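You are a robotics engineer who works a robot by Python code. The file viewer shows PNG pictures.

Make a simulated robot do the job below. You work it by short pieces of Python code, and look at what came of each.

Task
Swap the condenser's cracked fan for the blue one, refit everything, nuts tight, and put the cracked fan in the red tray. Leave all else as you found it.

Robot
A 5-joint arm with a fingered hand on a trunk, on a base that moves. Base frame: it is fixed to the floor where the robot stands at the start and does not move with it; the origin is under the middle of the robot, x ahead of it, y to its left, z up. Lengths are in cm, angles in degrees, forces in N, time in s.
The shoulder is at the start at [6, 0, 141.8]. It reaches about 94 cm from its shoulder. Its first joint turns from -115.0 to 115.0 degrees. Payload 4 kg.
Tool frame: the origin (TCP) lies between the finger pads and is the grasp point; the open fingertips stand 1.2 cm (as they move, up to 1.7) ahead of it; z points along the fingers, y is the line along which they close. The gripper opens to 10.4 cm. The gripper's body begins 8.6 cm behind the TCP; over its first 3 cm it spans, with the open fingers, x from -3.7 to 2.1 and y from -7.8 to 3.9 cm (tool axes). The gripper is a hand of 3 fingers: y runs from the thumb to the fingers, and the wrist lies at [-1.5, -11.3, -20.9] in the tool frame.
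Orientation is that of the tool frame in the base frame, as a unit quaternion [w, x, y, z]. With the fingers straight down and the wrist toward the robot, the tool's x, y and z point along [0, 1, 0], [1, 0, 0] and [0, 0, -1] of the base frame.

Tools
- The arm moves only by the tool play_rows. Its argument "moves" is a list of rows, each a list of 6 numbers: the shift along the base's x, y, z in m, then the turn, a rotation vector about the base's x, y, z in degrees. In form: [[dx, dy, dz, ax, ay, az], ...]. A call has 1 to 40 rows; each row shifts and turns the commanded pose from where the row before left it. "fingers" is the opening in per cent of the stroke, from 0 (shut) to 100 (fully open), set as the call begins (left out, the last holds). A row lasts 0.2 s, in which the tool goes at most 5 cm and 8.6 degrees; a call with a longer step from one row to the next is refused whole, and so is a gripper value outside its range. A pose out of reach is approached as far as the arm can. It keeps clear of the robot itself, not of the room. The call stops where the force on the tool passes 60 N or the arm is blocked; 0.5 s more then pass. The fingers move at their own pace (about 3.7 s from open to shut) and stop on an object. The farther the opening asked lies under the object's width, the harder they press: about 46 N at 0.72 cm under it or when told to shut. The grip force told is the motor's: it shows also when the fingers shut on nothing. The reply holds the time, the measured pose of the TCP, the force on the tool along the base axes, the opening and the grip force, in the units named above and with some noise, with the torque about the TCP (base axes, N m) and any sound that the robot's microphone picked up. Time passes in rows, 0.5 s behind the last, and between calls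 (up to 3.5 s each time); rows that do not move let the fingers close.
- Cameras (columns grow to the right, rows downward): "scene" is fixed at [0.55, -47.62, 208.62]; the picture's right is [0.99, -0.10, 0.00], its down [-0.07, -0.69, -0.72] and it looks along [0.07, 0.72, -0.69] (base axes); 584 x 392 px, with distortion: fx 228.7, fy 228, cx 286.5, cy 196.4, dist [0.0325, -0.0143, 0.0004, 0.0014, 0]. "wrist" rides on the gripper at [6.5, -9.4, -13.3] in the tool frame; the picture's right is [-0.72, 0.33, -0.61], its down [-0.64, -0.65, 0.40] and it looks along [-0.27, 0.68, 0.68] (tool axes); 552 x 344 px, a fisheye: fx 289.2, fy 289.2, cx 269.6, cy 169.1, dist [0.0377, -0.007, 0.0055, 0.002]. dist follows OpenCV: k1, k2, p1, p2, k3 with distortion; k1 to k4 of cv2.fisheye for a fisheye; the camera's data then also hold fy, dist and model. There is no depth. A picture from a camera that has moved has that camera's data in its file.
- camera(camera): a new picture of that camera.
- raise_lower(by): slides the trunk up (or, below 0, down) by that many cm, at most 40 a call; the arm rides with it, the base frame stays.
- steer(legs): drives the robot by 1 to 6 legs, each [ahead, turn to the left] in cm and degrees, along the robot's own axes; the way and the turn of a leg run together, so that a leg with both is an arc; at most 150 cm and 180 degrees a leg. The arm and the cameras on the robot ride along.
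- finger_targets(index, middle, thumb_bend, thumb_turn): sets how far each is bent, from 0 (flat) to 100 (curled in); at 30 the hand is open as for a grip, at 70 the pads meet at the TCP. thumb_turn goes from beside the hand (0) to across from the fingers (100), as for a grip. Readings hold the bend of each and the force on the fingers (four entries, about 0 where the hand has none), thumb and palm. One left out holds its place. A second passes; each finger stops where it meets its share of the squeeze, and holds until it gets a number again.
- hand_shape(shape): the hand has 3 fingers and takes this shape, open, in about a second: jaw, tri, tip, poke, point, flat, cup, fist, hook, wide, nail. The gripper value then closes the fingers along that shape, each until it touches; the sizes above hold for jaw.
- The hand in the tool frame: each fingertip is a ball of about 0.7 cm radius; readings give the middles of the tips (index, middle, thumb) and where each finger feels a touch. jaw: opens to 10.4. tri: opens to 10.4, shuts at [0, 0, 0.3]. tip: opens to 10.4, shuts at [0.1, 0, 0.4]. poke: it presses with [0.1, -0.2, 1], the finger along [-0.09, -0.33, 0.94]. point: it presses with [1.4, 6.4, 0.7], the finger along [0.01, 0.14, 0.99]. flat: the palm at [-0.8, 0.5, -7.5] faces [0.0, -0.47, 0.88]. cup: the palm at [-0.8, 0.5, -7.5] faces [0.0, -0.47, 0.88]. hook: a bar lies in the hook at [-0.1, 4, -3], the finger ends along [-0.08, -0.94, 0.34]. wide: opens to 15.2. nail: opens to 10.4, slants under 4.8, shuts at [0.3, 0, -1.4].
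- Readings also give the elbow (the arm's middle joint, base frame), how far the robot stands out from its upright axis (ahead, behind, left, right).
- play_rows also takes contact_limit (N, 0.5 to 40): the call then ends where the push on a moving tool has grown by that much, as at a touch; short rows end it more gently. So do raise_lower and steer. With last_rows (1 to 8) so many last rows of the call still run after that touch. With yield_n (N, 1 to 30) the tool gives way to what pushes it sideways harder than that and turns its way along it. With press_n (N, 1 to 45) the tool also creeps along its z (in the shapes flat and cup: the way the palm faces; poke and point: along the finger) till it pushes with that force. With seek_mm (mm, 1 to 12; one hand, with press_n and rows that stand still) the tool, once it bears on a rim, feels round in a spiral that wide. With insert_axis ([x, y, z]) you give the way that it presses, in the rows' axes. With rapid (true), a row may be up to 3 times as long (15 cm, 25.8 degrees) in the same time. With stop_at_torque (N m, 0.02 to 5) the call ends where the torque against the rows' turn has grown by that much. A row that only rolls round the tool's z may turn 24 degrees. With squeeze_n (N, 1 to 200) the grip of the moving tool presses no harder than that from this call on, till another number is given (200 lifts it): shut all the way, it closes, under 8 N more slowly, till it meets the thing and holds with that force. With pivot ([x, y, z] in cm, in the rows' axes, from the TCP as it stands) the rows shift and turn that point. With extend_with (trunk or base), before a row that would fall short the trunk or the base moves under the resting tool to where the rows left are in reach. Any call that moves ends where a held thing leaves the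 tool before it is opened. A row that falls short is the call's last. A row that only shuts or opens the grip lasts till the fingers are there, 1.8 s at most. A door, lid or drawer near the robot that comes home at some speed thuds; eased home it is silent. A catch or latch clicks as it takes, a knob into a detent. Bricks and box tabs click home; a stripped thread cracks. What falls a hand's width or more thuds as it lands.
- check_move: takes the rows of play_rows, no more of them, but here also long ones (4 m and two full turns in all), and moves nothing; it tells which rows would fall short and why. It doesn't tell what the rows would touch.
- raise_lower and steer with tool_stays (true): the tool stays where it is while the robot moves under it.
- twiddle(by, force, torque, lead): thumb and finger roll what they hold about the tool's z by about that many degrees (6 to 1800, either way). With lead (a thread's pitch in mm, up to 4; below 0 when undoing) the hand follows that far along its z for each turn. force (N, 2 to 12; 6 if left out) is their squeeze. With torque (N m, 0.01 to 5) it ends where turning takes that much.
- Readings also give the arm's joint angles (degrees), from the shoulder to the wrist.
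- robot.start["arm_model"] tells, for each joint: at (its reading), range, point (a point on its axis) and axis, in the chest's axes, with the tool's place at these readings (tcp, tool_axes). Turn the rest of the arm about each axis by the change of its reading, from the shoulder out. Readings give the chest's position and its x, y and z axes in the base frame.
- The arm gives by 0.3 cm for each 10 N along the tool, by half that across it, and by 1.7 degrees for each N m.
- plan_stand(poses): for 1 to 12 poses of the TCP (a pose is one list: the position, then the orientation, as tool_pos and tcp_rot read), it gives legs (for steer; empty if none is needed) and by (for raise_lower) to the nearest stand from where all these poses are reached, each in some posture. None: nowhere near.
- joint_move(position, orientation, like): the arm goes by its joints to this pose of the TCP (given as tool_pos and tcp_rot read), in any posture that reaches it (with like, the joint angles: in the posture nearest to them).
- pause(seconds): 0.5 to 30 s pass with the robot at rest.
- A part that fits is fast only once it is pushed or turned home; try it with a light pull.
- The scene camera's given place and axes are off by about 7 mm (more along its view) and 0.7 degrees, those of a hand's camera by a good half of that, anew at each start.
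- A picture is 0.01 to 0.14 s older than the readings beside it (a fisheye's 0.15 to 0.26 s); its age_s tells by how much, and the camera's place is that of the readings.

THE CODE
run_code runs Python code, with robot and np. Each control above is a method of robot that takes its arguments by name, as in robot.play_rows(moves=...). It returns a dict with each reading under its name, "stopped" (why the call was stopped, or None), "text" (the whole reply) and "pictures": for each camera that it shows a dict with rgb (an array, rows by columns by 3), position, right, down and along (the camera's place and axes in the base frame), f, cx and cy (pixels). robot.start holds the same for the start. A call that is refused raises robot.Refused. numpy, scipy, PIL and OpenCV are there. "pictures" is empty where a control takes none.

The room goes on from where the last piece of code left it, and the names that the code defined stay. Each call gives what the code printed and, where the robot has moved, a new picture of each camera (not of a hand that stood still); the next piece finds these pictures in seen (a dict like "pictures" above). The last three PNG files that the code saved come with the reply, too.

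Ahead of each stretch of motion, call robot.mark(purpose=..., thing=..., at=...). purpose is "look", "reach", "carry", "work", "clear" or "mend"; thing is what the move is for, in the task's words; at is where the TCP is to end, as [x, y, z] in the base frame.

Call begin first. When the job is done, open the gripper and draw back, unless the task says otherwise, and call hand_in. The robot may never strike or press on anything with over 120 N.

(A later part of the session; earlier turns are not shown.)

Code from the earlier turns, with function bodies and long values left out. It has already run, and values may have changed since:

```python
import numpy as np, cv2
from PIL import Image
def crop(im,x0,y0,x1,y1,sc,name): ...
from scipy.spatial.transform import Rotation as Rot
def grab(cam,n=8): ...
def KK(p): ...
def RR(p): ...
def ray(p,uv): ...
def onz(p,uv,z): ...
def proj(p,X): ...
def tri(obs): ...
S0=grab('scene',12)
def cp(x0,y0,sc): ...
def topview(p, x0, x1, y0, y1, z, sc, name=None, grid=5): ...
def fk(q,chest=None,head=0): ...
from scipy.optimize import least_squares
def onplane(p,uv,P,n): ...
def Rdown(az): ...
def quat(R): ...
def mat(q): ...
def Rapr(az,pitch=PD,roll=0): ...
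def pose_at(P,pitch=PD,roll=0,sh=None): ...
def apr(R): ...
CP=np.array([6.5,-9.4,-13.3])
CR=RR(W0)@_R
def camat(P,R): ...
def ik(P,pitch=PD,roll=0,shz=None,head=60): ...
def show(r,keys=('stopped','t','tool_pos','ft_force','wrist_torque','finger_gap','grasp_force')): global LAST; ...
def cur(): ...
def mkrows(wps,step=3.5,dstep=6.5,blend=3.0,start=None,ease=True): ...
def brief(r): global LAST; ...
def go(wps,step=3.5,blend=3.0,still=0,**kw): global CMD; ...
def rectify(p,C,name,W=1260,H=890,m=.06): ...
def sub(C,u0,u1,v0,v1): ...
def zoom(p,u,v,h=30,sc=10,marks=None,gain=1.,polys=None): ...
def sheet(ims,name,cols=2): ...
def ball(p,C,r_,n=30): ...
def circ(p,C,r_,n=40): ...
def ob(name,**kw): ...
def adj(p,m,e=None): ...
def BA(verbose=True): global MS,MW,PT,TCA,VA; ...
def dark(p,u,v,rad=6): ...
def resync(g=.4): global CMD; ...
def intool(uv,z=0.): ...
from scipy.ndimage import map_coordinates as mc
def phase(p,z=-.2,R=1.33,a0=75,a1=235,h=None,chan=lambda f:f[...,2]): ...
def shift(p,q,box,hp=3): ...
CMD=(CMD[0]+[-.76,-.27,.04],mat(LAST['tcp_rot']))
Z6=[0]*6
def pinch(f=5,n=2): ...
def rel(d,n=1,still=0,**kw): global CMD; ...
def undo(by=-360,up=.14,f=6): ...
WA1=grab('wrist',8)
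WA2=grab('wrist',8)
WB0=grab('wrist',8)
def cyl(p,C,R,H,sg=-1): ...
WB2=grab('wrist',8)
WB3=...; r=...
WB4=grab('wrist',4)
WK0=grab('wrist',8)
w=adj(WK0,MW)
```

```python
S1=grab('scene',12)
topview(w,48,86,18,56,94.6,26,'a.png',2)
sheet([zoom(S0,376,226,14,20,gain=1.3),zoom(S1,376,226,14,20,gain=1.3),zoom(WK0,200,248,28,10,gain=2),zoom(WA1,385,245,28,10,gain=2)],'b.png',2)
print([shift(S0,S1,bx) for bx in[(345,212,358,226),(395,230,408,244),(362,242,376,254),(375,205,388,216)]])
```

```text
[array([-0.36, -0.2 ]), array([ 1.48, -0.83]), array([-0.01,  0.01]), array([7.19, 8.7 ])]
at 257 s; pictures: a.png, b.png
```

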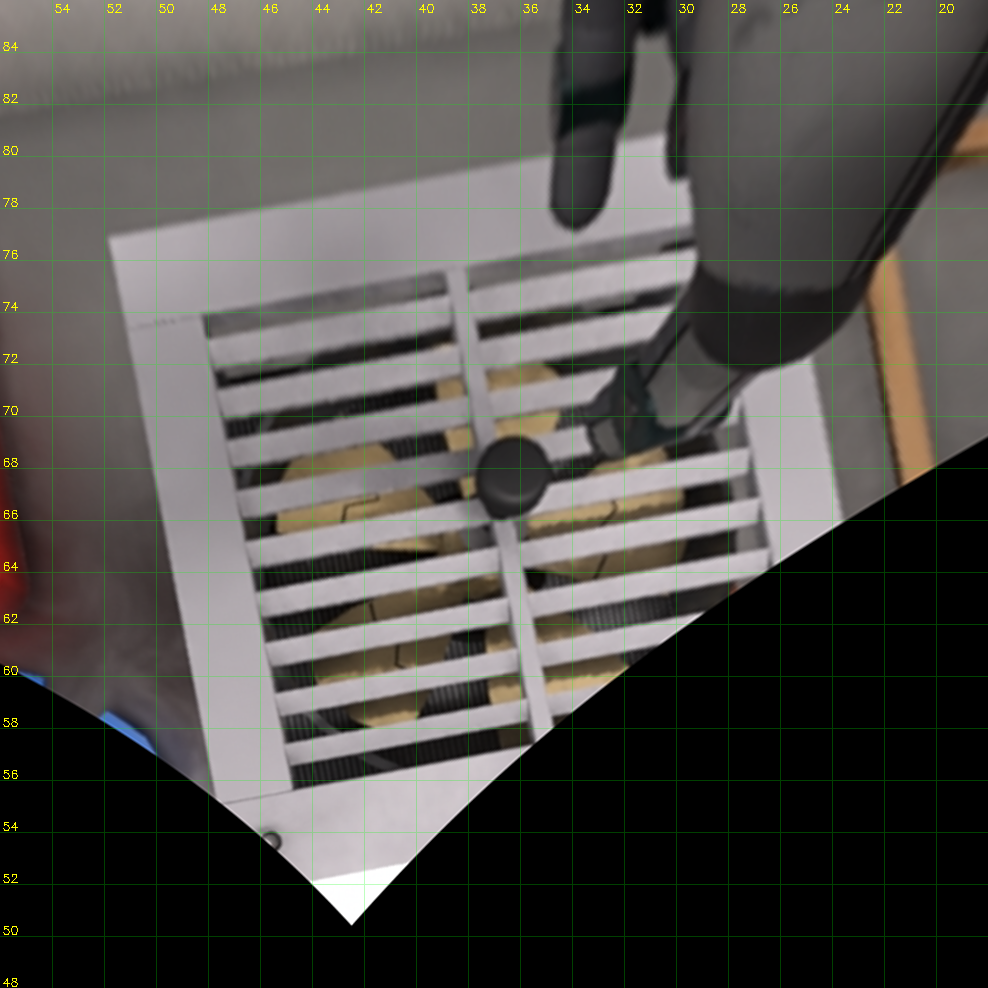

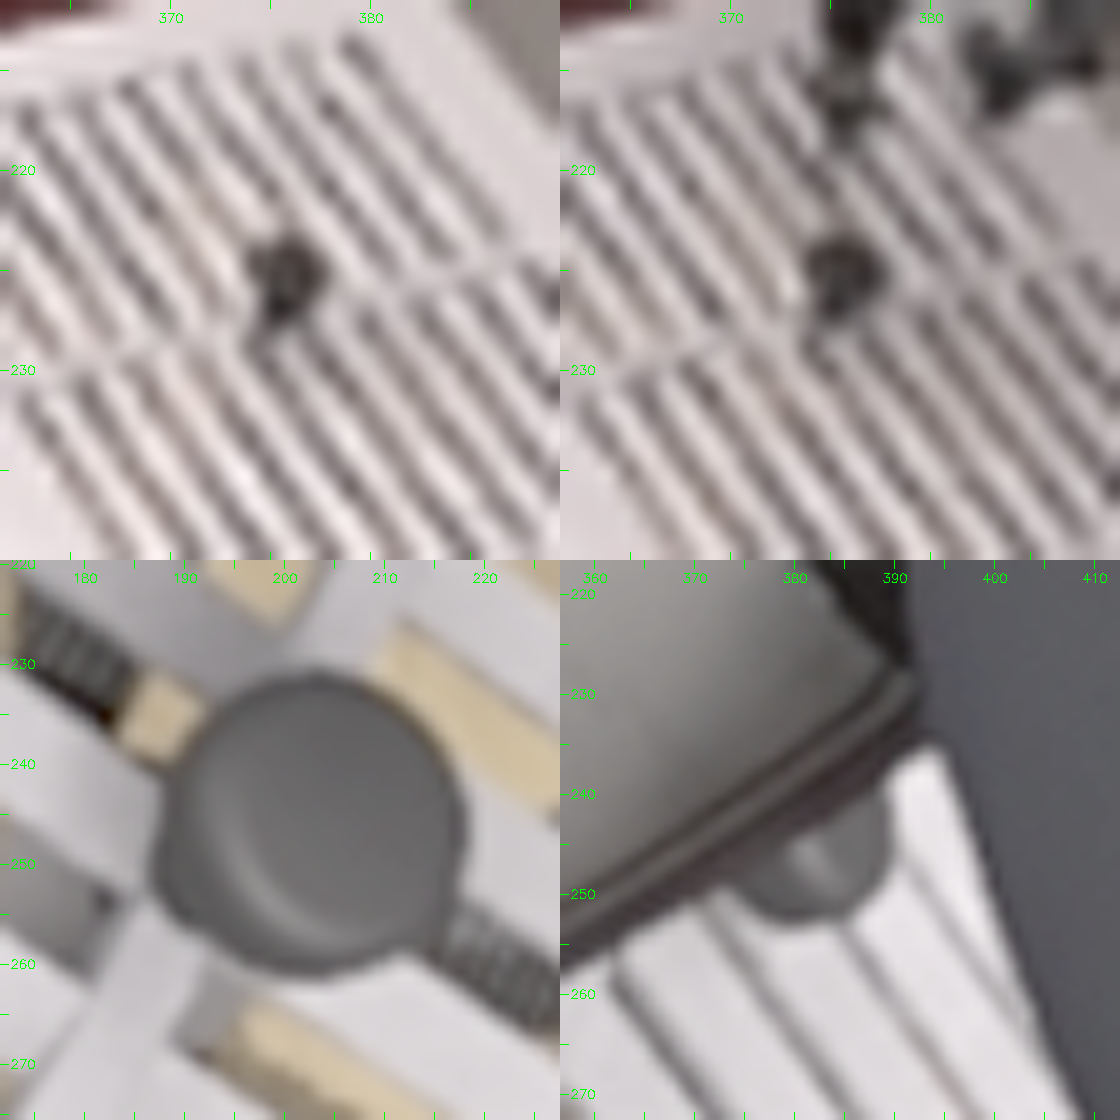

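```python
P_,R_=cur();print(WK0['position']-(P_+R_@CP),Rot.from_matrix((CR@R_.T).T@RR(WK0)).as_rotvec(degrees=True))
resync(.4)
brief(robot.hand_shape(shape='tri'));resync(.3)
go([[66.65,36.4,99]],step=1.,fingers=42)
WK1=grab('wrist',8);w=adj(WK1,MW)
P_,R_=cur();print(WK1['position']-(P_+R_@CP),Rot.from_matrix((CR@R_.T).T@RR(WK1)).as_rotvec(degrees=True))
sheet([zoom(w,245,232,45,10,gain=1.8,marks=proj(w,[[66.6,36.55,z] for z in(94.6,95,96,97,98)]))],'a.png',1)
topview(w,48,86,18,56,94.6,26,'b.png',2)
```

```text
[ 0.02  0.12 -0.05] [-0.03 -0.    0.02]
t: 258.0 | tool_pos: [66.77, 36.23, 104.75] | ft_force: [-0.2, 0.5, 0.5] | wrist_torque: [0.0, -0.02, 0.0] | finger_gap: 9.75 | grasp_force: 0.1 | bend: [30.0, 34.0, 33.0, 98.0] | finger forces: [0.0, 0.0, 0.0, 0.0, 0.1, 0.0] | fingertips: [[0.8, 5.79, 0.26], [-0.93, 5.24, 0.52], [-0.03, -5.9, 0.22]] | joint angles: [50.7, 32.1, 0.0, 118.0, 0.0, -7.1, 0.1] | apr [10.03 53.07  0.15]
t: 259.9 | tool_pos: [66.64, 36.51, 98.95] | ft_force: [0.1, 0.0, -0.2] | wrist_torque: [-0.02, -0.04, 0.01] | finger_gap: 4.27 | grasp_force: 0.1 | bend: [53.0, 53.0, 54.0, 100.0] | finger forces: [0.0, 0.0, 0.1, 0.1, 0.0, 0.0] | fingertips: [[0.86, 2.92, 0.41], [-0.91, 2.9, 0.38], [0.03, -2.88, 0.35]] | joint angles: [50.5, 40.4, 0.0, 116.9, 0.0, -14.3, 0.3] | joints allow a turn about the tool's z of: [0.0, 0.0] | apr [10.3  52.89  0.39]
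  err [-0.01  0.11 -0.05]
[0.05 0.   0.02] [0.04 0.14 0.04]
at 260 s; pictures: scene, wrist, a.png, b.png
```

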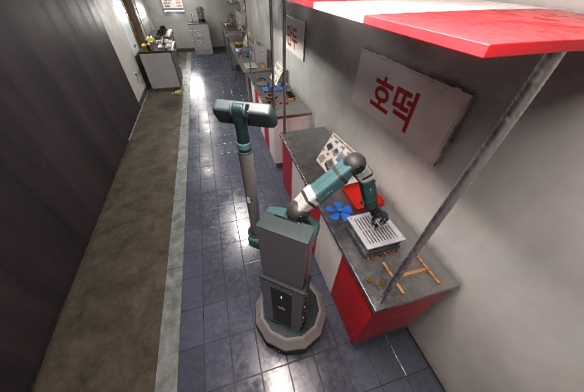

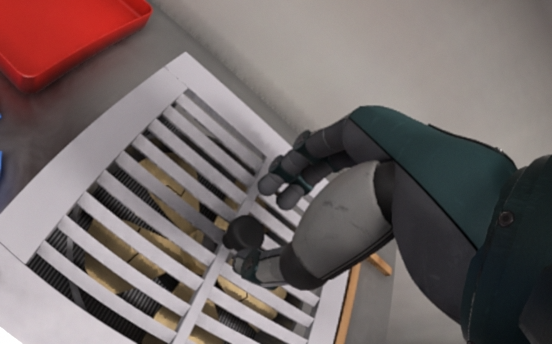

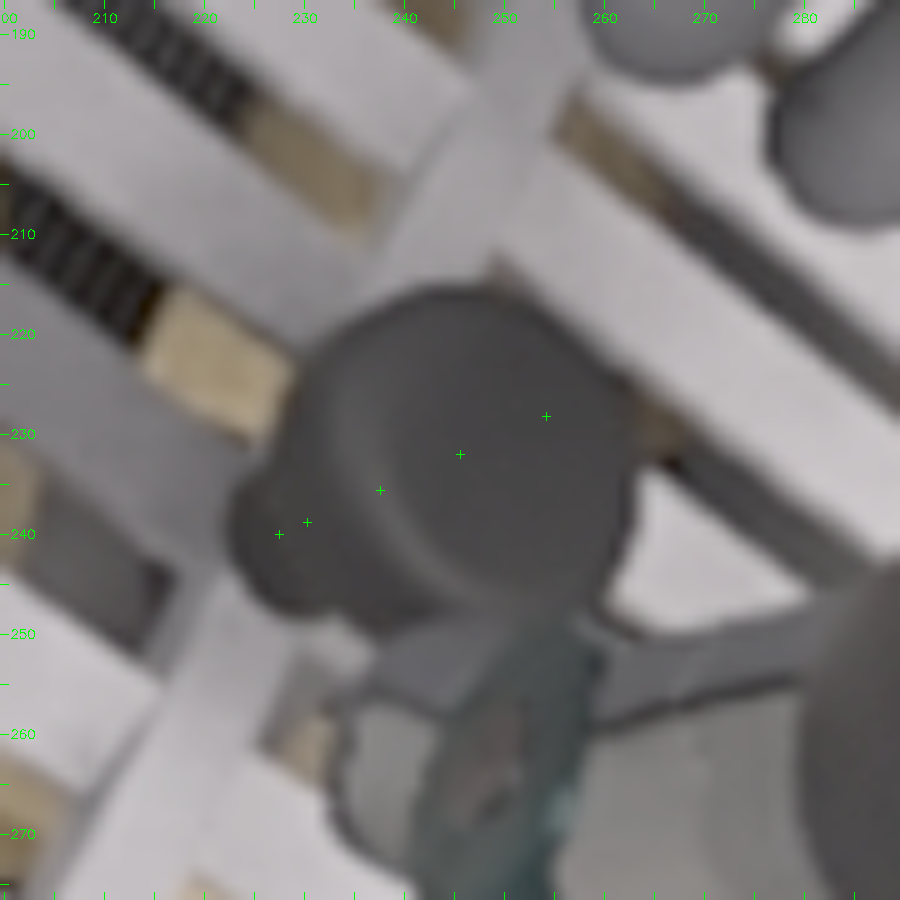

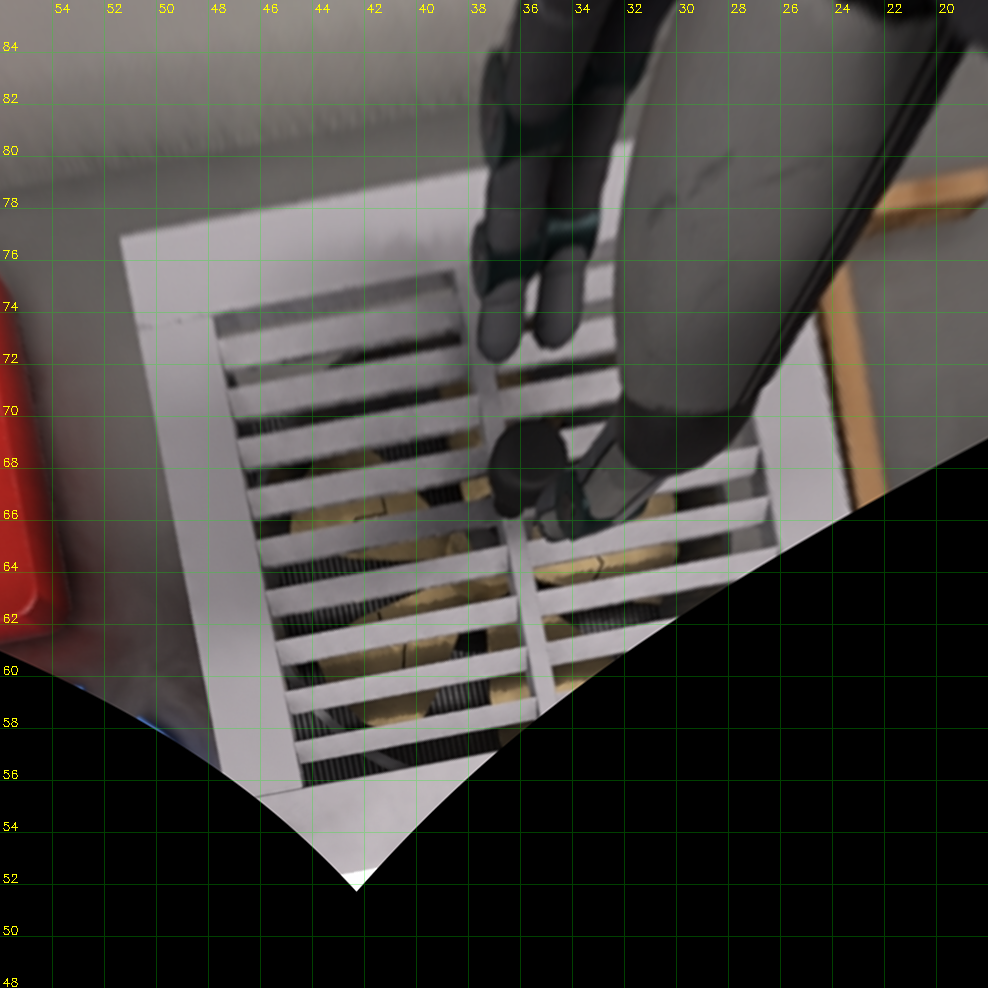

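```python
k1=intool((229.3,239.6),4.37);print(k1,[intool((245.3,233),z) for z in(1.9,2.1,2.3)])
def tooloff(d):
    R=CMD[1] if CMD is not None else cur()[1];return R@np.array(d,float)
resync(.5)
tgt=CMD[0]+tooloff([k1[0],k1[1]-.3,0]);tgt[2]=97.0;print(tgt)
go([[tgt[0],tgt[1],98.2],list(tgt)],step=.6,blend=.4,fingers=33)
WK2=grab('wrist',8);resync(.3)
sheet([zoom(WK2,255,226,45,10,gain=1.8,marks=proj(TCA,[[0,.3,z] for z in(2.4,1,.4,0,-.5)]),polys=[circ(TCA,[0,.3,.25],1.25)])],'a.png',1)
```

```text
[-0.05 -0.02  4.37] [array([ 0.09, -0.25,  1.9 ]), array([ 0.01, -0.13,  2.1 ]), array([-0.08, -0.  ,  2.3 ])]
[66.34 36.35 97.  ]
t: 261.4 | tool_pos: [66.31, 36.38, 97.08] | ft_force: [-0.5, 0.6, -0.1] | wrist_torque: [0.04, 0.03, -0.04] | finger_gap: 3.47 | grasp_force: 0.0 | bend: [57.0, 57.0, 56.0, 100.0] | finger forces: [0.0, 0.0, 0.0, 0.0, 0.0, 0.1] | fingertips: [[0.94, 2.32, 0.34], [-0.85, 2.43, 0.47], [-0.08, -2.47, 0.29]] | joint angles: [50.5, 43.1, 0.0, 116.7, 0.0, -16.8, 0.0] | joints allow a turn about the tool's z of: [0.0, 0.0] | apr [10.24 53.    0.  ]
  err [-0.03  0.03  0.08]
at 261 s; pictures: scene, wrist, a.png
```

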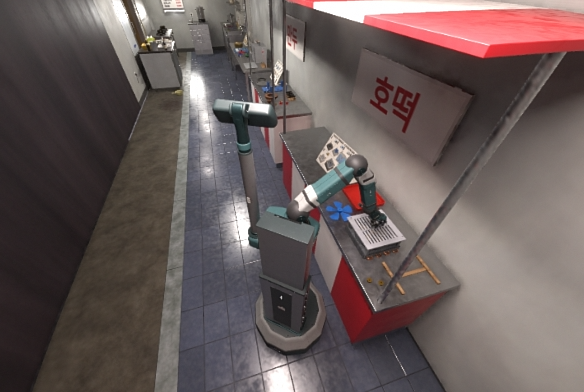

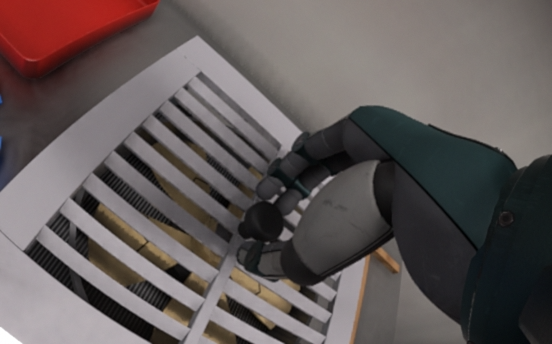

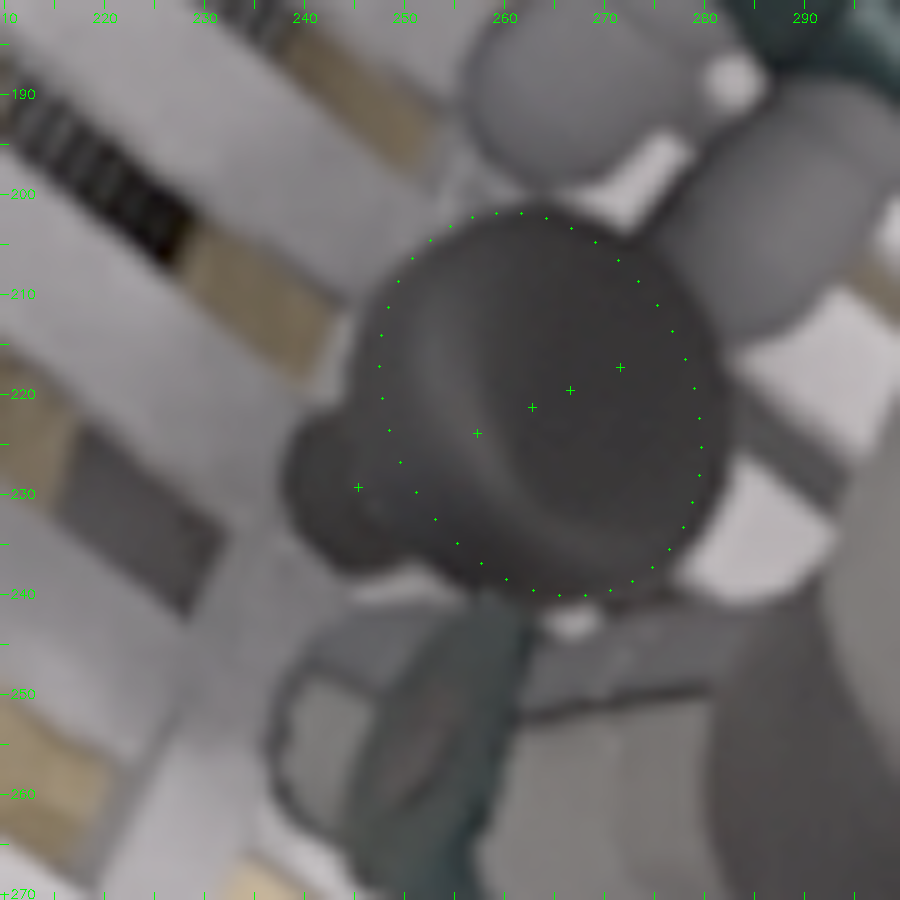

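```python
r=rel([0,0,-.15],1,6,fingers=0,squeeze_n=15);resync(.3)
WK3=grab('wrist',8);WK3['r']=LAST
GB=[(185,28,212,62),(20,205,70,260),(305,270,345,330),(150,280,230,335),(120,110,170,160)]
print([shift(WK2,WK3,bx) for bx in GB])
```

```text
t: 263.3 | tool_pos: [66.38, 36.46, 96.88] | ft_force: [1.2, 1.2, 0.6] | mean force: [1.04, 0.18, 0.35] | wrist_torque: [-0.01, -0.01, 0.01] | finger_gap: 1.86 | grasp_force: 13.4 | bend: [63.0, 64.0, 62.0, 100.0] | finger forces: [7.0, 6.3, 0.0, 0.0, 10.9, 0.0] | fingertips: [[0.92, 1.57, 0.43], [-0.93, 1.51, 0.37], [0.04, -1.81, 0.27]] | touch: [[0.73, 1.17, 0.37], [-0.64, 1.12, 0.38], [0.02, -1.38, 0.43]] | joint angles: [50.5, 43.3, 0.0, 116.6, 0.0, -16.9, 0.0] | joints allow a turn about the tool's z of: [0.0, 0.0] | apr [10.24 53.    0.  ]
[array([-0.87,  0.21]), array([-1.73,  2.93]), array([0.63, 1.71]), array([-0.44,  2.78]), array([-1.36,  1.29])]
at 263 s; pictures: scene, wrist
```

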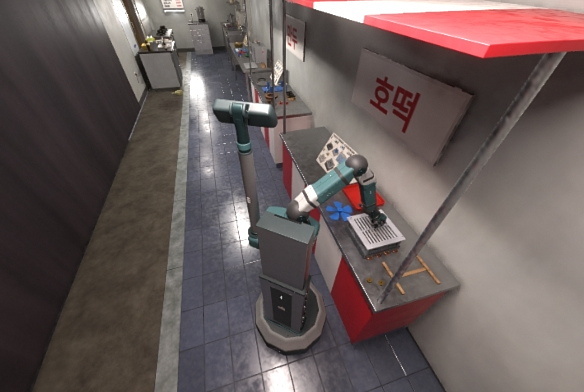

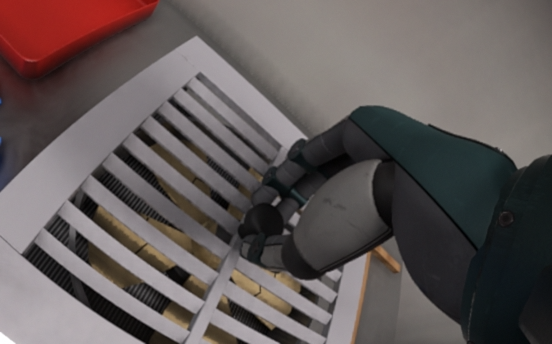

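```python
G_seat=np.array([66.35,36.40,96.88])
robot.mark(purpose='carry',thing='grille',at=[81,6,87])
r=rel([0,0,2.6],7,2,contact_limit=10)
WK4=grab('wrist',8);WK4['r']=LAST
print([shift(WK3,WK4,bx) for bx in GB])
# the wooden rest
for p,uv in[(WA2,(152,20)),(WA2,(334,97)),(WB3,(101,56)),(WB0,(250,210.5))]:
    print([onz(adj(p,MW),uv,z) for z in(83.3,83.7,84.1)])
sheet([zoom(WA2,155,32,25,10),zoom(WA2,325,98,25,10),zoom(WB3,100,72,25,10),zoom(WK2,390,265,25,10)],'a.png')
topview(adj(S1,MS),45,110,-15,50,83.7,15,'b.png',5)
```

```text
t: 265.3 | tool_pos: [66.4, 36.32, 99.45] | ft_force: [1.7, -0.7, -4.0] | mean force: [1.88, -1.79, -3.32] | wrist_torque: [0.01, 0.04, 0.05] | finger_gap: 1.79 | grasp_force: 14.7 | bend: [63.0, 64.0, 62.0, 100.0] | finger forces: [8.3, 7.7, 0.0, 0.0, 12.2, 0.0] | fingertips: [[0.92, 1.57, 0.43], [-0.93, 1.51, 0.37], [0.0, -1.68, 0.3]] | touch: [[0.75, 1.14, 0.5], [-0.69, 1.14, 0.41], [0.04, -1.21, 0.4]] | joint angles: [50.5, 39.4, 0.0, 117.6, 0.0, -14.0, 0.0] | joints allow a turn about the tool's z of: [0.0, 0.0] | apr [10.15 53.    0.  ]
[array([-2.6 ,  0.38]), array([-2.89, -2.92]), array([-4.4 ,  0.21]), array([-6.78, -4.57]), array([-1.15, -1.51])]
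[array([67.72, 18.55, 83.3 ]), array([67.16, 18.54, 83.7 ]), array([66.6 , 18.53, 84.1 ])]
[array([71.21, -1.04, 83.3 ]), array([70.55, -0.46, 83.7 ]), array([69.88,  0.12, 84.1 ])]
[array([68.26, 18.39, 83.3 ]), array([67.86, 18.32, 83.7 ]), array([67.46, 18.25, 84.1 ])]
[array([90.92, 22.56, 83.3 ]), array([90.63, 22.71, 83.7 ]), array([90.34, 22.87, 84.1 ])]
at 265 s; pictures: scene, wrist, a.png, b.png
```

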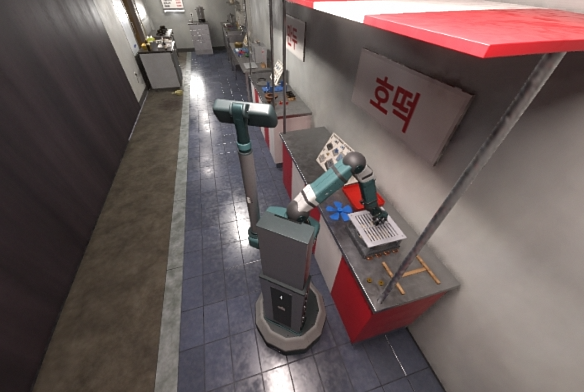

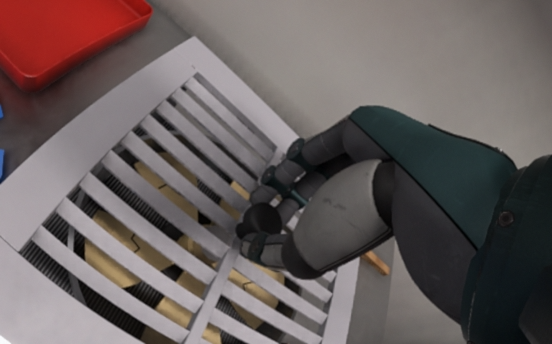

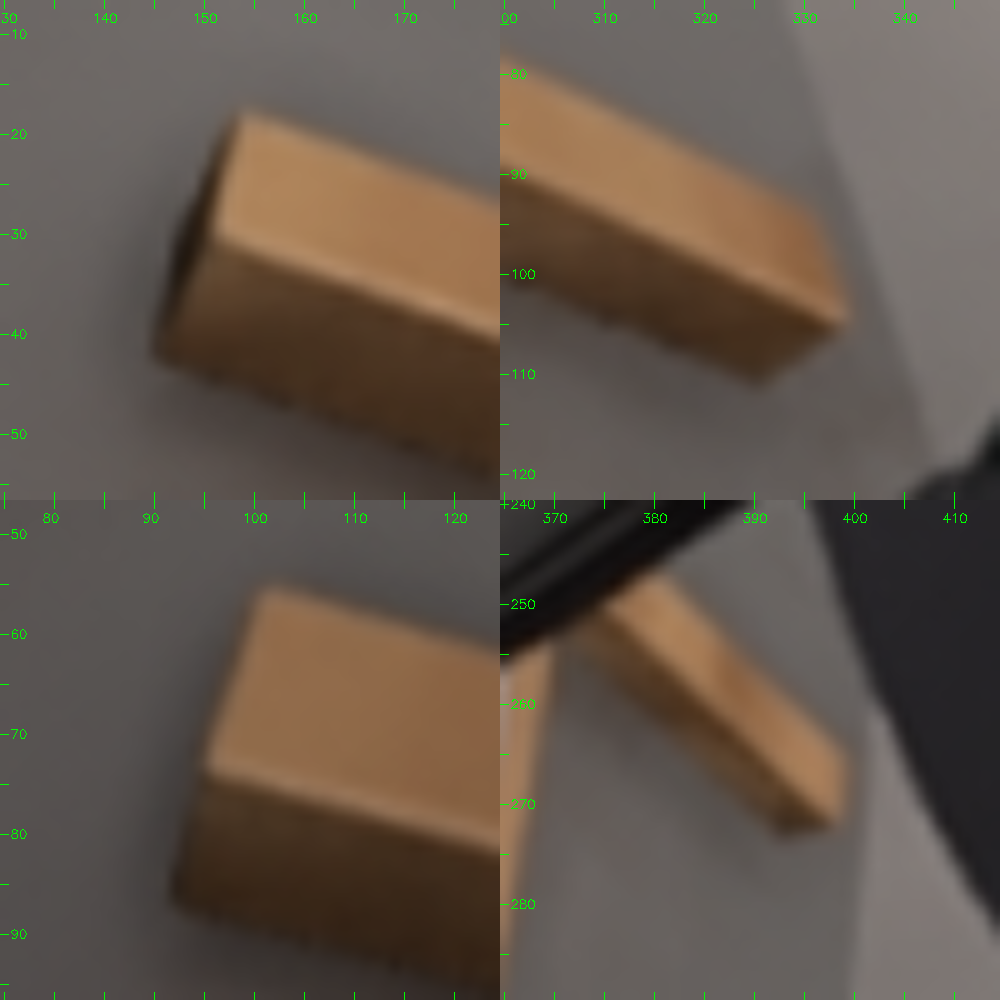

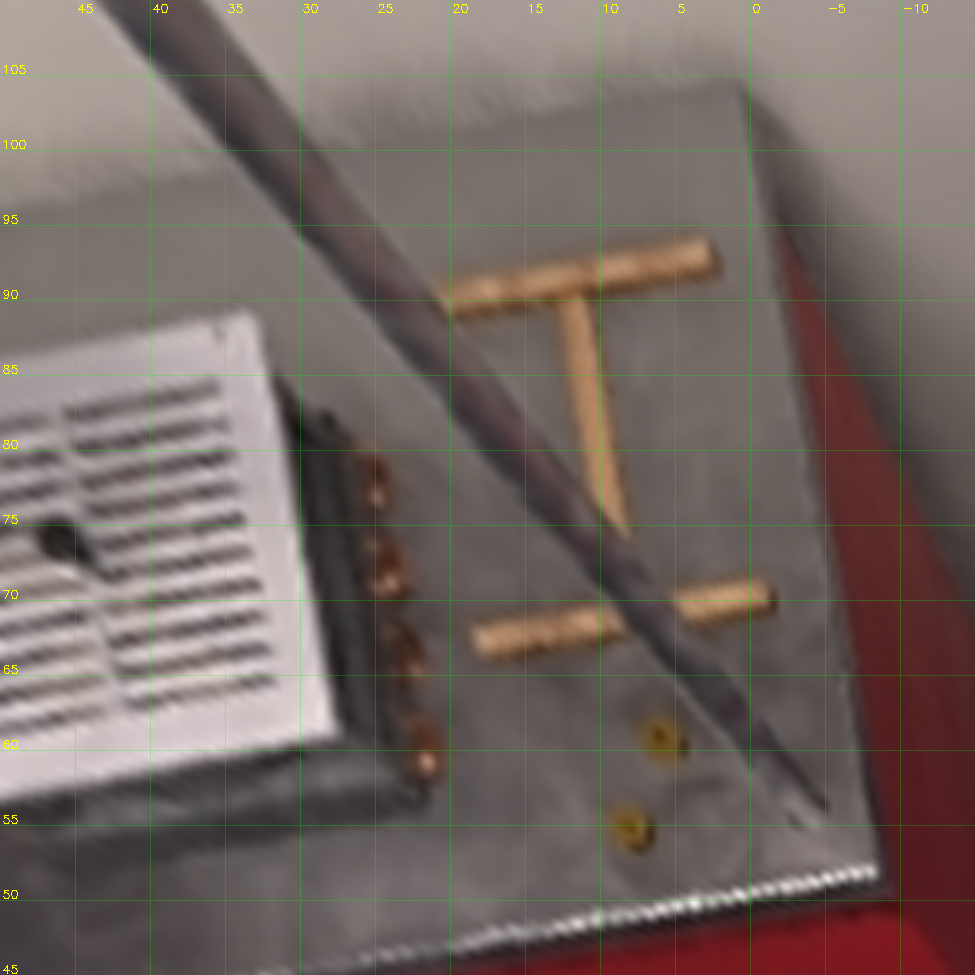

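```python
def tcam(p): q=dict(TCA);q['rgb']=p['rgb'];return q
def toolview(p,z,name,h=15,sc=32,T=None):
    xs=np.arange(h,-h,-1/sc);Y,X=np.meshgrid(xs,xs,indexing='ij');P=np.stack([X.ravel(),Y.ravel(),np.zeros(X.size)],1)
    P=P+[0,0,z] if T is None else Rot.from_rotvec(T[3:],degrees=True).apply(P)+T[:3]
    uv=proj(TCA,P).reshape(X.shape+(2,)).astype(np.float32);o=cv2.remap(p['rgb'],uv[...,0],uv[...,1],cv2.INTER_CUBIC)
    for k in range(-h,h+1):
        i=int((h-k)*sc);cv2.line(o,(0,i),(10,i),(0,255,0));cv2.line(o,(i,0),(i,10),(0,255,0));cv2.putText(o,str(k),(12,i+4),0,.4,(0,255,0));cv2.putText(o,str(k),(i-6,24),0,.4,(0,255,0))
    if name: Image.fromarray(o).save(name)
    return o
toolview(WK3,2.28,'a.png');toolview(WK4,2.28,'b.png')
S2=grab('scene',10)
sheet([zoom(S1,376,228,36,8,gain=1.3),zoom(S2,376,228,36,8,gain=1.3)],'c.png',2)
```

```text
at 265 s; pictures: a.png, b.png, c.png
```

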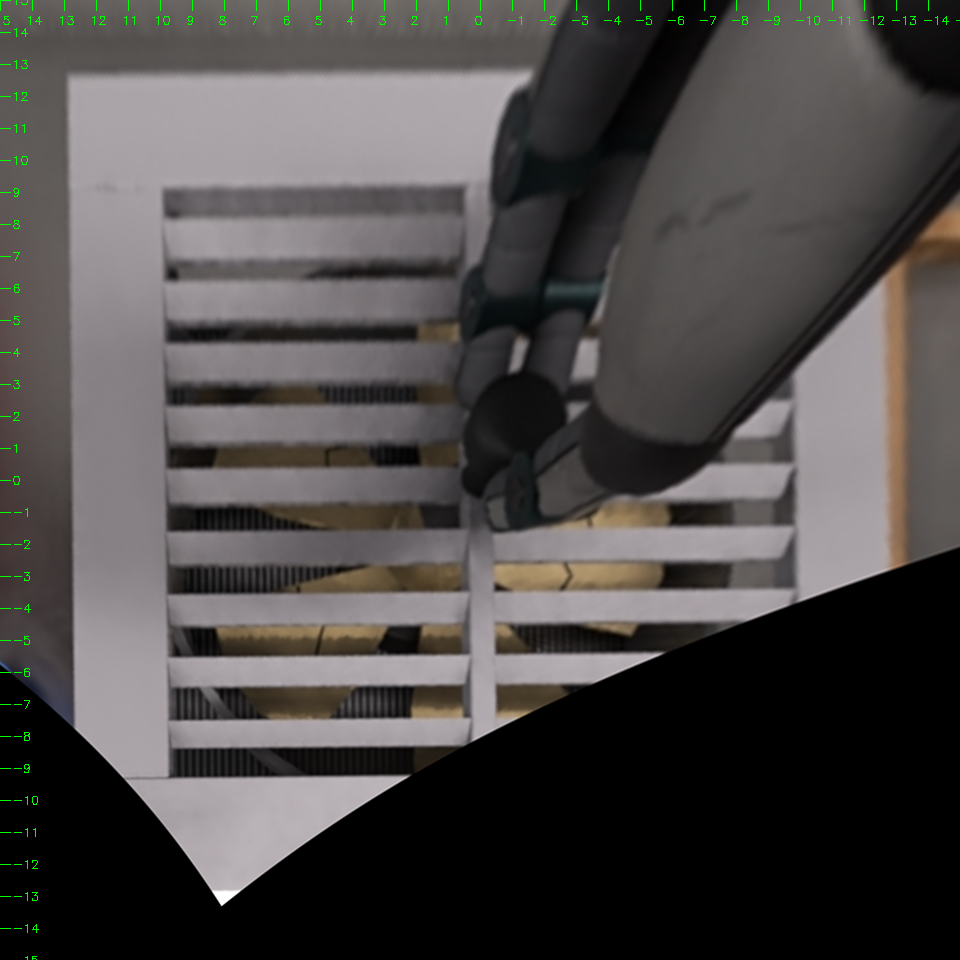

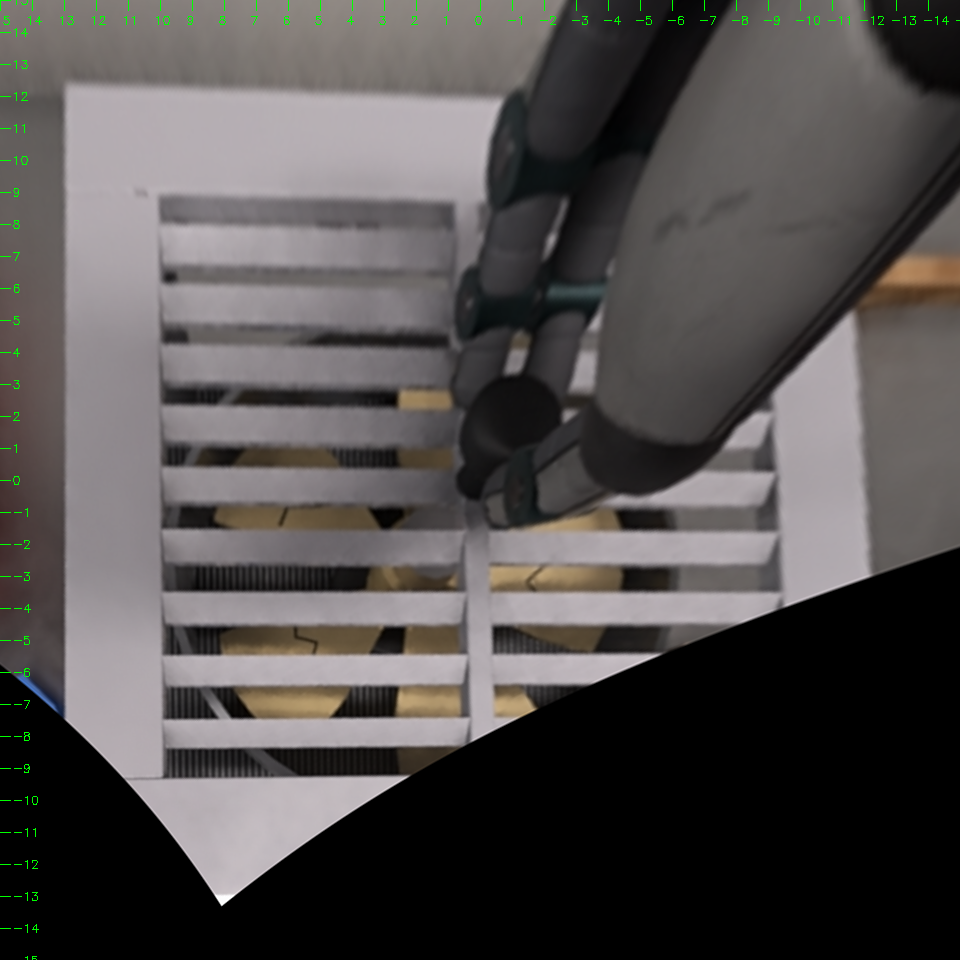

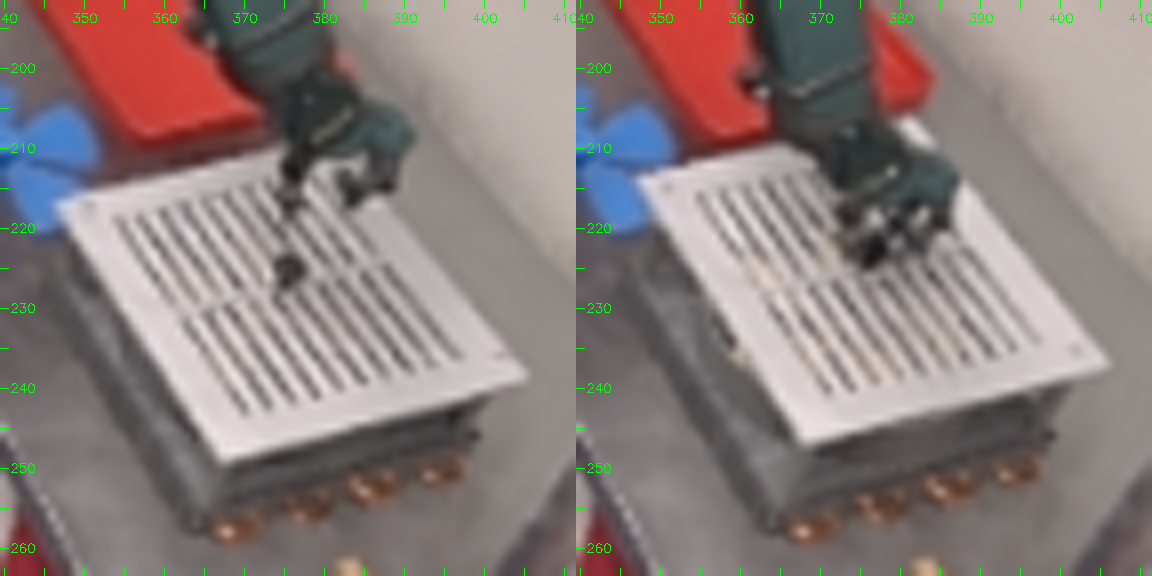

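```python
def gedges():
    E=[]
    for y in np.arange(-6,12.4,.6): E.append((12.8,y,1,0))
    for x in np.arange(-.5,12.4,.6): E.append((x,12.8,0,1))
    for y in np.arange(-2,5,.3): E.append((-12.8,y,-1,0))
    for x in np.arange(3,9.4,.5): E.append((x,-9.25,0,1))
    for k in range(-4,2):
        for x in np.arange(1.2,9.4,.8): E.append((x,.42+1.97*k,0,1))
    for k,x1 in((-3,-5.5),(-2,-9),(-1,-9)):
        for x in np.arange(x1,-3,.6): E.append((x,.42+1.97*k,0,1))
    for k in range(-5,0): E.append((9.8,.9+1.97*k,-1,0));E.append((9.8,1.1+1.97*k,-1,0))
    for k in range(-4,-1): E.append((-.4,.9+1.97*k,-1,0));E.append((-.4,1.1+1.97*k,-1,0))
    return np.array(E)
GE=gedges()
def gfit(p,T0=(0,0,2.28,0,0,0),cam=None,rngs=(.45,.35,.25,.2)):
    cam=cam or TCA
    g=cv2.GaussianBlur(p['rgb'][...,2].astype(float),(0,0),.6);T=np.array(T0,float)
    def X(T,P): return Rot.from_rotvec(T[3:],degrees=True).apply(P)+T[:3]
    for rg in rngs:
        ss=np.linspace(-rg,rg,41);U=[];I=[]
        for i,e in enumerate(GE):
            uv=proj(cam,X(T,np.c_[e[0]+ss*e[2],e[1]+ss*e[3],0*ss]))
            if uv.min()<2 or uv[:,1].max()>341: continue
            d=-np.gradient(mc(g,[uv[:,1],uv[:,0]],order=3,prefilter=False));j=d.argmax()
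            if 0<j<40 and d[j]*40/(2*rg)>40: U.append(uv[j]);I.append(i)
        D=np.array([ray(cam,u) for u in U]);E=GE[I]
        def res(T):
            Ri=Rot.from_rotvec(T[3:],degrees=True).inv();o=Ri.apply(cam['position']-T[:3]);d=Ri.apply(D);P=o-d*(o[2]/d[:,2])[:,None]
            return ((P[:,:2]-E[:,:2])*E[:,2:]).sum(1)
        so=least_squares(res,T,loss='cauchy',f_scale=.05);T=so.x
    return T,np.median(np.abs(so.fun)),len(I)
def gpts(T): return Rot.from_rotvec(T[3:],degrees=True).apply([[11.15,-11.15,0],[-11.15,11.15,0]])+T[:3]
T3=gfit(WK3);print(T3,gpts(T3[0]));print(gfit(WK2))
T4=gfit(WK4,(.1,0,2.3,2,2,0));print(T4,gpts(T4[0]))
toolview(WK4,0,'a.png',T=T4[0]);
```

```text
(array([-0.02,  0.06,  2.33,  0.09,  0.07, -0.56]), np.float64(0.009132424867488054), 195) [[ 11.02 -11.2    2.29]
 [-11.06  11.32   2.36]]
(array([ 0.  ,  0.23,  2.41,  0.07,  0.16, -0.44]), np.float64(0.008776751849035591), 196)
(array([ 0.09,  0.05,  2.45,  2.09,  1.89, -0.73]), np.float64(0.009282780805234842), 194) [[ 11.09 -11.23   1.67]
 [-10.9   11.32   3.22]]
at 265 s; pictures: a.png
```

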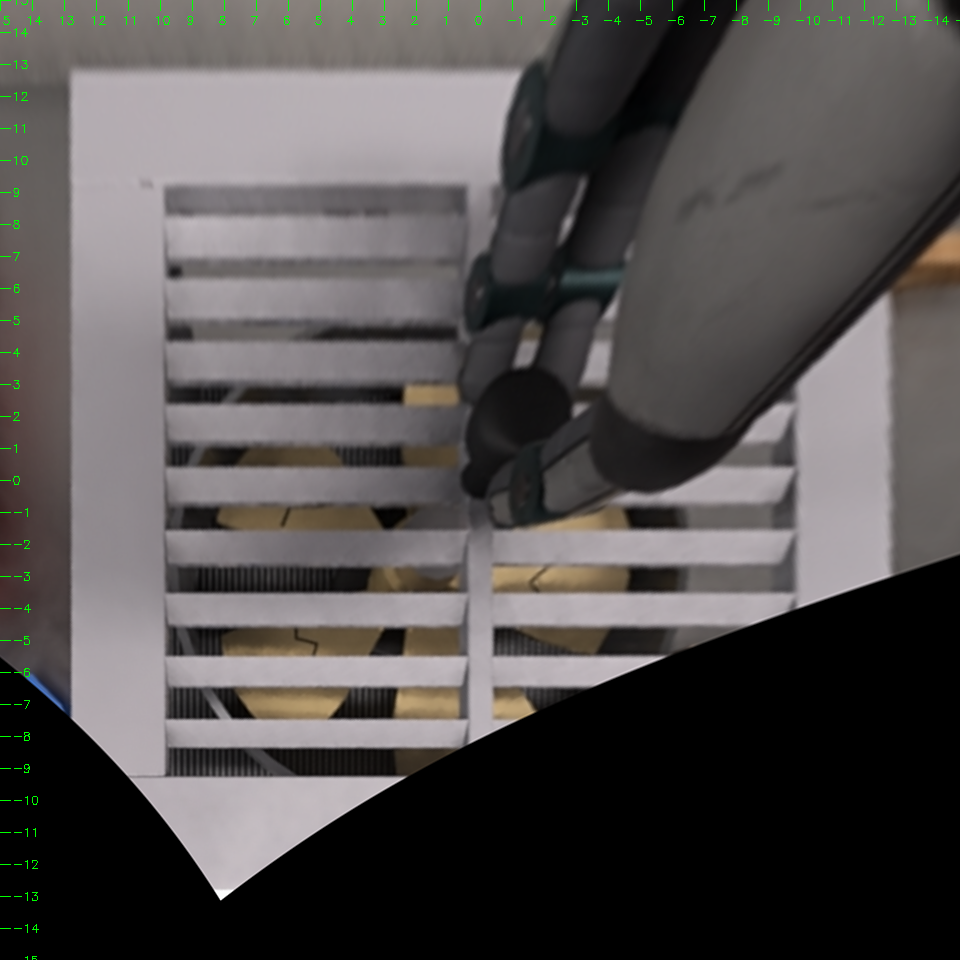

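```python
rows=[[.0007,-.0007,0,0,0,0],[0,0,.001,0,0,0]]+[[0,0,.004,0,0,0]]*4+[Z6]*2
r=robot.play_rows(moves=rows,contact_limit=6);brief(r)
CMD=(CMD[0]+np.sum(rows,0)[:3]*100,CMD[1]) if r['stopped'] is None else None
resync(.3)
WK5=grab('wrist',6);T5=gfit(WK5,T4[0]);print(T5,gpts(T5[0]))
```

```text
t: 267.1 | tool_pos: [66.28, 36.31, 101.11] | ft_force: [-0.2, 0.2, -2.7] | mean force: [-0.26, -0.05, -3.38] | wrist_torque: [0.02, -0.03, 0.01] | finger_gap: 1.82 | grasp_force: 15.0 | bend: [63.0, 65.0, 62.0, 100.0] | finger forces: [8.1, 7.2, 0.0, 0.1, 12.6, 0.0] | fingertips: [[0.92, 1.57, 0.43], [-0.84, 1.39, 0.35], [0.0, -1.68, 0.3]] | touch: [[0.73, 1.09, 0.55], [-0.75, 1.13, 0.42], [0.04, -1.18, 0.39]] | joint angles: [50.6, 36.8, 0.0, 118.2, 0.0, -12.0, -0.1] | joints allow a turn about the tool's z of: [0.0, 0.0] | apr [10.15 53.    0.  ]
(array([0.05, 0.03, 2.45, 1.46, 0.72, 1.19]), np.float64(0.010236020442323523), 192) [[ 11.43 -10.88   2.03]
 [-11.32  10.94   2.88]]
at 267 s; pictures: scene, wrist
```

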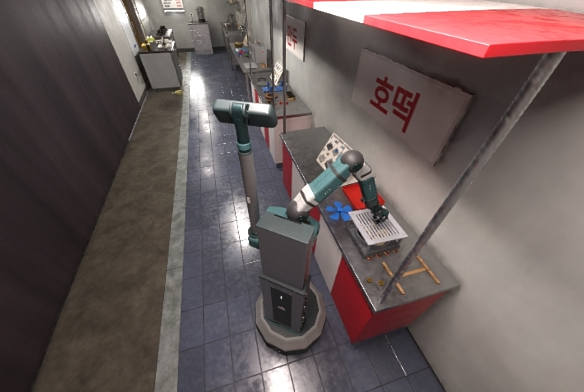

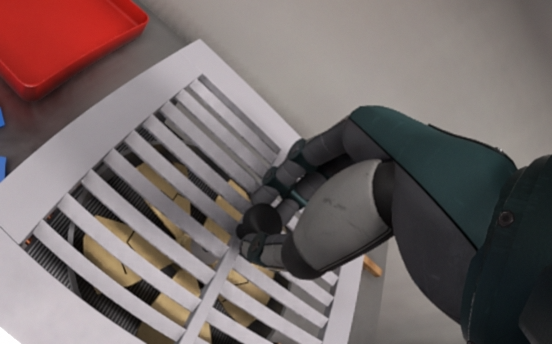

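```python
go([[67.5,34,102.2],[81.5,5.3,102.2],[81.5,5.3,89]],step=2.2,blend=3.,still=2);resync(.3)
WK6=grab('wrist',6);T6=gfit(WK6,T5[0]);print(T6)
P_,R_=CMD
cs=Rot.from_rotvec(T6[0][3:],degrees=True).apply([[12.8,12.8,0],[12.8,-12.8,0],[-12.8,-12.8,0],[-12.8,12.8,0]])+T6[0][:3]
print(cs@R_.T+P_)
for p,uv in[(WA2,(97,52)),(WB3,(49,30)),(WB3,(14,122))]: print([onz(adj(p,MW),uv,z) for z in(83.6,84.1,84.6)])
```

```text
t: 272.2 | tool_pos: [81.5, 5.3, 89.0] | ft_force: [0.3, -0.3, -3.0] | mean force: [0.15, -0.15, -3.04] | wrist_torque: [0.0, -0.01, 0.0] | finger_gap: 1.76 | grasp_force: 15.1 | bend: [64.0, 64.0, 62.0, 100.0] | finger forces: [8.4, 6.6, 0.1, 0.1, 12.5, 0.0] | fingertips: [[0.95, 1.57, 0.33], [-0.84, 1.39, 0.35], [0.0, -1.68, 0.3]] | touch: [[0.59, 1.09, 0.46], [-0.76, 1.13, 0.53], [0.1, -1.23, 0.33]] | joint angles: [78.7, 71.5, 0.0, 69.1, 0.0, 2.4, -0.2] | joints allow a turn about the tool's z of: [0.0, 0.0] | apr [-18.09  53.06  -0.15]
  err [0. 0. 0.]
(array([0.04, 0.02, 2.5 , 1.42, 0.59, 0.46]), np.float64(0.009542812268715117), 194)
[[ 97.72  13.43  86.31]
 [ 73.44  21.52  86.95]
 [ 65.34  -2.76  86.69]
 [ 89.62 -10.85  86.05]]
[array([62.18, 20.67, 83.6 ]), array([61.67, 20.57, 84.1 ]), array([61.17, 20.47, 84.6 ])]
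[array([68.29, 22.06, 83.6 ]), array([67.78, 21.83, 84.1 ]), array([67.27, 21.6 , 84.6 ])]
[array([61.91, 20.74, 83.6 ]), array([61.65, 20.55, 84.1 ]), array([61.38, 20.37, 84.6 ])]
at 272 s; pictures: scene, wrist
```

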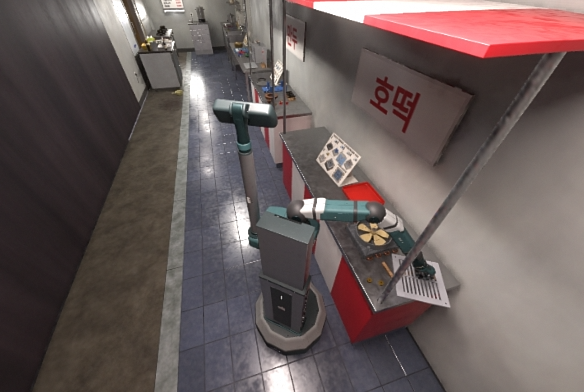

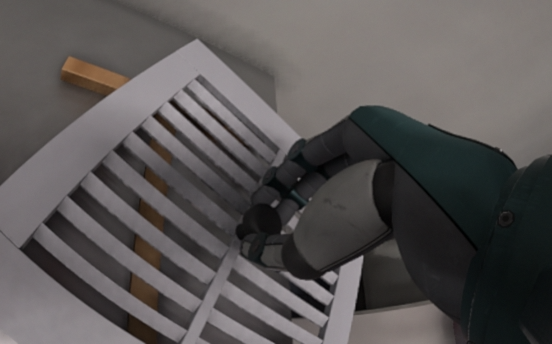

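```python
r=go([[81.5,5.0,88],[81.5,5.0,86.0]],step=.4,blend=.5,contact_limit=4.5)
WK7=grab('wrist',6);T7=gfit(WK7,(0,0,2.35,.5,.2,.4));print(T7)
```

```text
t: 274.6 | tool_pos: [81.61, 4.94, 86.58] | ft_force: [-0.7, 0.1, -1.3] | wrist_torque: [0.0, 0.0, -0.01] | finger_gap: 1.81 | grasp_force: 15.1 | bend: [64.0, 65.0, 62.0, 100.0] | finger forces: [8.4, 6.9, 0.0, 0.0, 13.2, 0.0] | fingertips: [[0.82, 1.52, 0.36], [-0.84, 1.39, 0.35], [0.0, -1.68, 0.3]] | touch: [[0.66, 1.11, 0.38], [-0.72, 0.95, 0.55], [0.12, -1.37, 0.4]] | joint angles: [79.0, 74.9, 0.0, 66.4, 0.0, 1.4, -0.4] | joints allow a turn about the tool's z of: [0.0, 0.0] | stopped in row 9: the force on the tool changed by as much as was asked; the commanded pose now lies on the row's line, as far along as the tool got | apr [-18.24  52.81  -0.22]
(array([0.04, 0.02, 2.48, 0.28, 0.2 , 0.65]), np.float64(0.009244227938651761), 195)
at 275 s; pictures: scene, wrist
```

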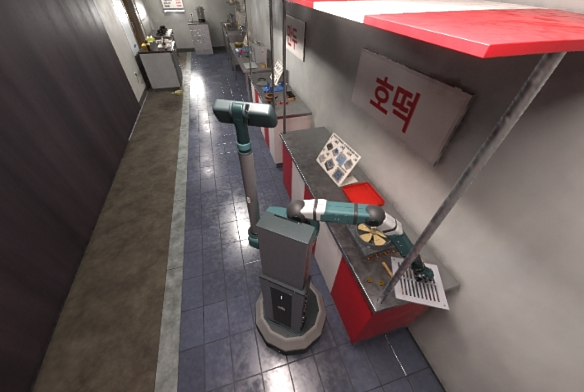

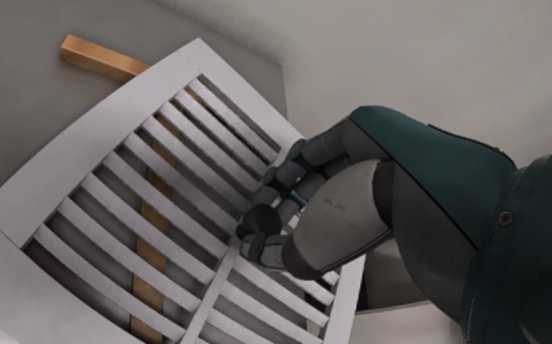

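```python
robot.mark(purpose='clear',thing='grille',at=[81.5,5,92])
brief(robot.play_rows(moves=[Z6],fingers=42));resync()
WK8=grab('wrist',6);T8=gfit(WK8,T7[0]);print(T8);G_park=np.array([81.55,4.97,86.58])
robot.mark(purpose='reach',thing='hub nut',at=[66.5,36.35,93.5])
go([[81.55,5,94],[77,13,101],[66.5,36.35,101]],step=4.5,blend=5);resync(.5)
brief(robot.hand_shape(shape='tip'));resync(.3)
WH0=grab('wrist',8);w=adj(WH0,MW)
sheet([zoom(w,215,245,45,10,gain=1.3,marks=proj(w,[[66.6,36.35,z] for z in(90,91,92,93,94)]))],'a.png',1)
crop(WH0['rgb'],0,40,400,344,3,'b.png')
```

```text
t: 275.8 | tool_pos: [81.48, 4.87, 86.57] | ft_force: [-0.7, 0.4, -0.3] | mean force: [0.21, -0.24, -0.29] | wrist_torque: [0.01, 0.03, 0.01] | finger_gap: 4.38 | grasp_force: 0.0 | bend: [53.0, 53.0, 53.0, 100.0] | finger forces: [0.0, 0.0, 0.0, 0.0, 0.1, 0.1] | fingertips: [[0.81, 2.89, 0.41], [-0.85, 2.95, 0.38], [-0.03, -3.02, 0.32]] | joint angles: [79.0, 74.9, 0.0, 66.6, 0.0, 1.4, -0.4] | joints allow a turn about the tool's z of: [0.0, 0.0] | apr [-18.24  52.81  -0.22]
(array([0.06, 0.11, 2.45, 0.25, 0.21, 0.64]), np.float64(0.00933167567371207), 195)
t: 278.5 | tool_pos: [66.48, 36.45, 101.12] | ft_force: [0.7, -0.3, 1.0] | wrist_torque: [0.0, -0.01, 0.01] | finger_gap: 4.37 | grasp_force: 0.0 | bend: [53.0, 53.0, 52.0, 100.0] | finger forces: [0.0, 0.0, 0.1, 0.1, 0.1, 0.1] | fingertips: [[0.81, 2.89, 0.41], [-0.85, 2.95, 0.38], [-0.03, -3.02, 0.32]] | joint angles: [50.5, 37.0, 0.0, 117.7, 0.0, -11.7, 0.0] | joints allow a turn about the tool's z of: [0.0, 0.0] | apr [10.24 53.    0.  ]
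  err [-0.02  0.1   0.12]
t: 279.4 | tool_pos: [66.49, 36.49, 101.12] | ft_force: [-0.6, 0.2, 0.3] | wrist_torque: [0.02, 0.02, -0.01] | finger_gap: 9.38 | grasp_force: 0.0 | bend: [31.0, 91.0, 35.0, 98.0] | finger forces: [0.0, 0.0, 0.0, 0.0, 0.0, 0.0] | fingertips: [[0.12, 5.81, 0.34], [-0.9, -0.31, -4.33], [-0.01, -5.94, 0.19]] | joint angles: [50.5, 37.0, 0.0, 117.7, 0.0, -11.7, 0.0] | apr [10.24 53.    0.  ]
at 280 s; pictures: scene, wrist, a.png, b.png
```

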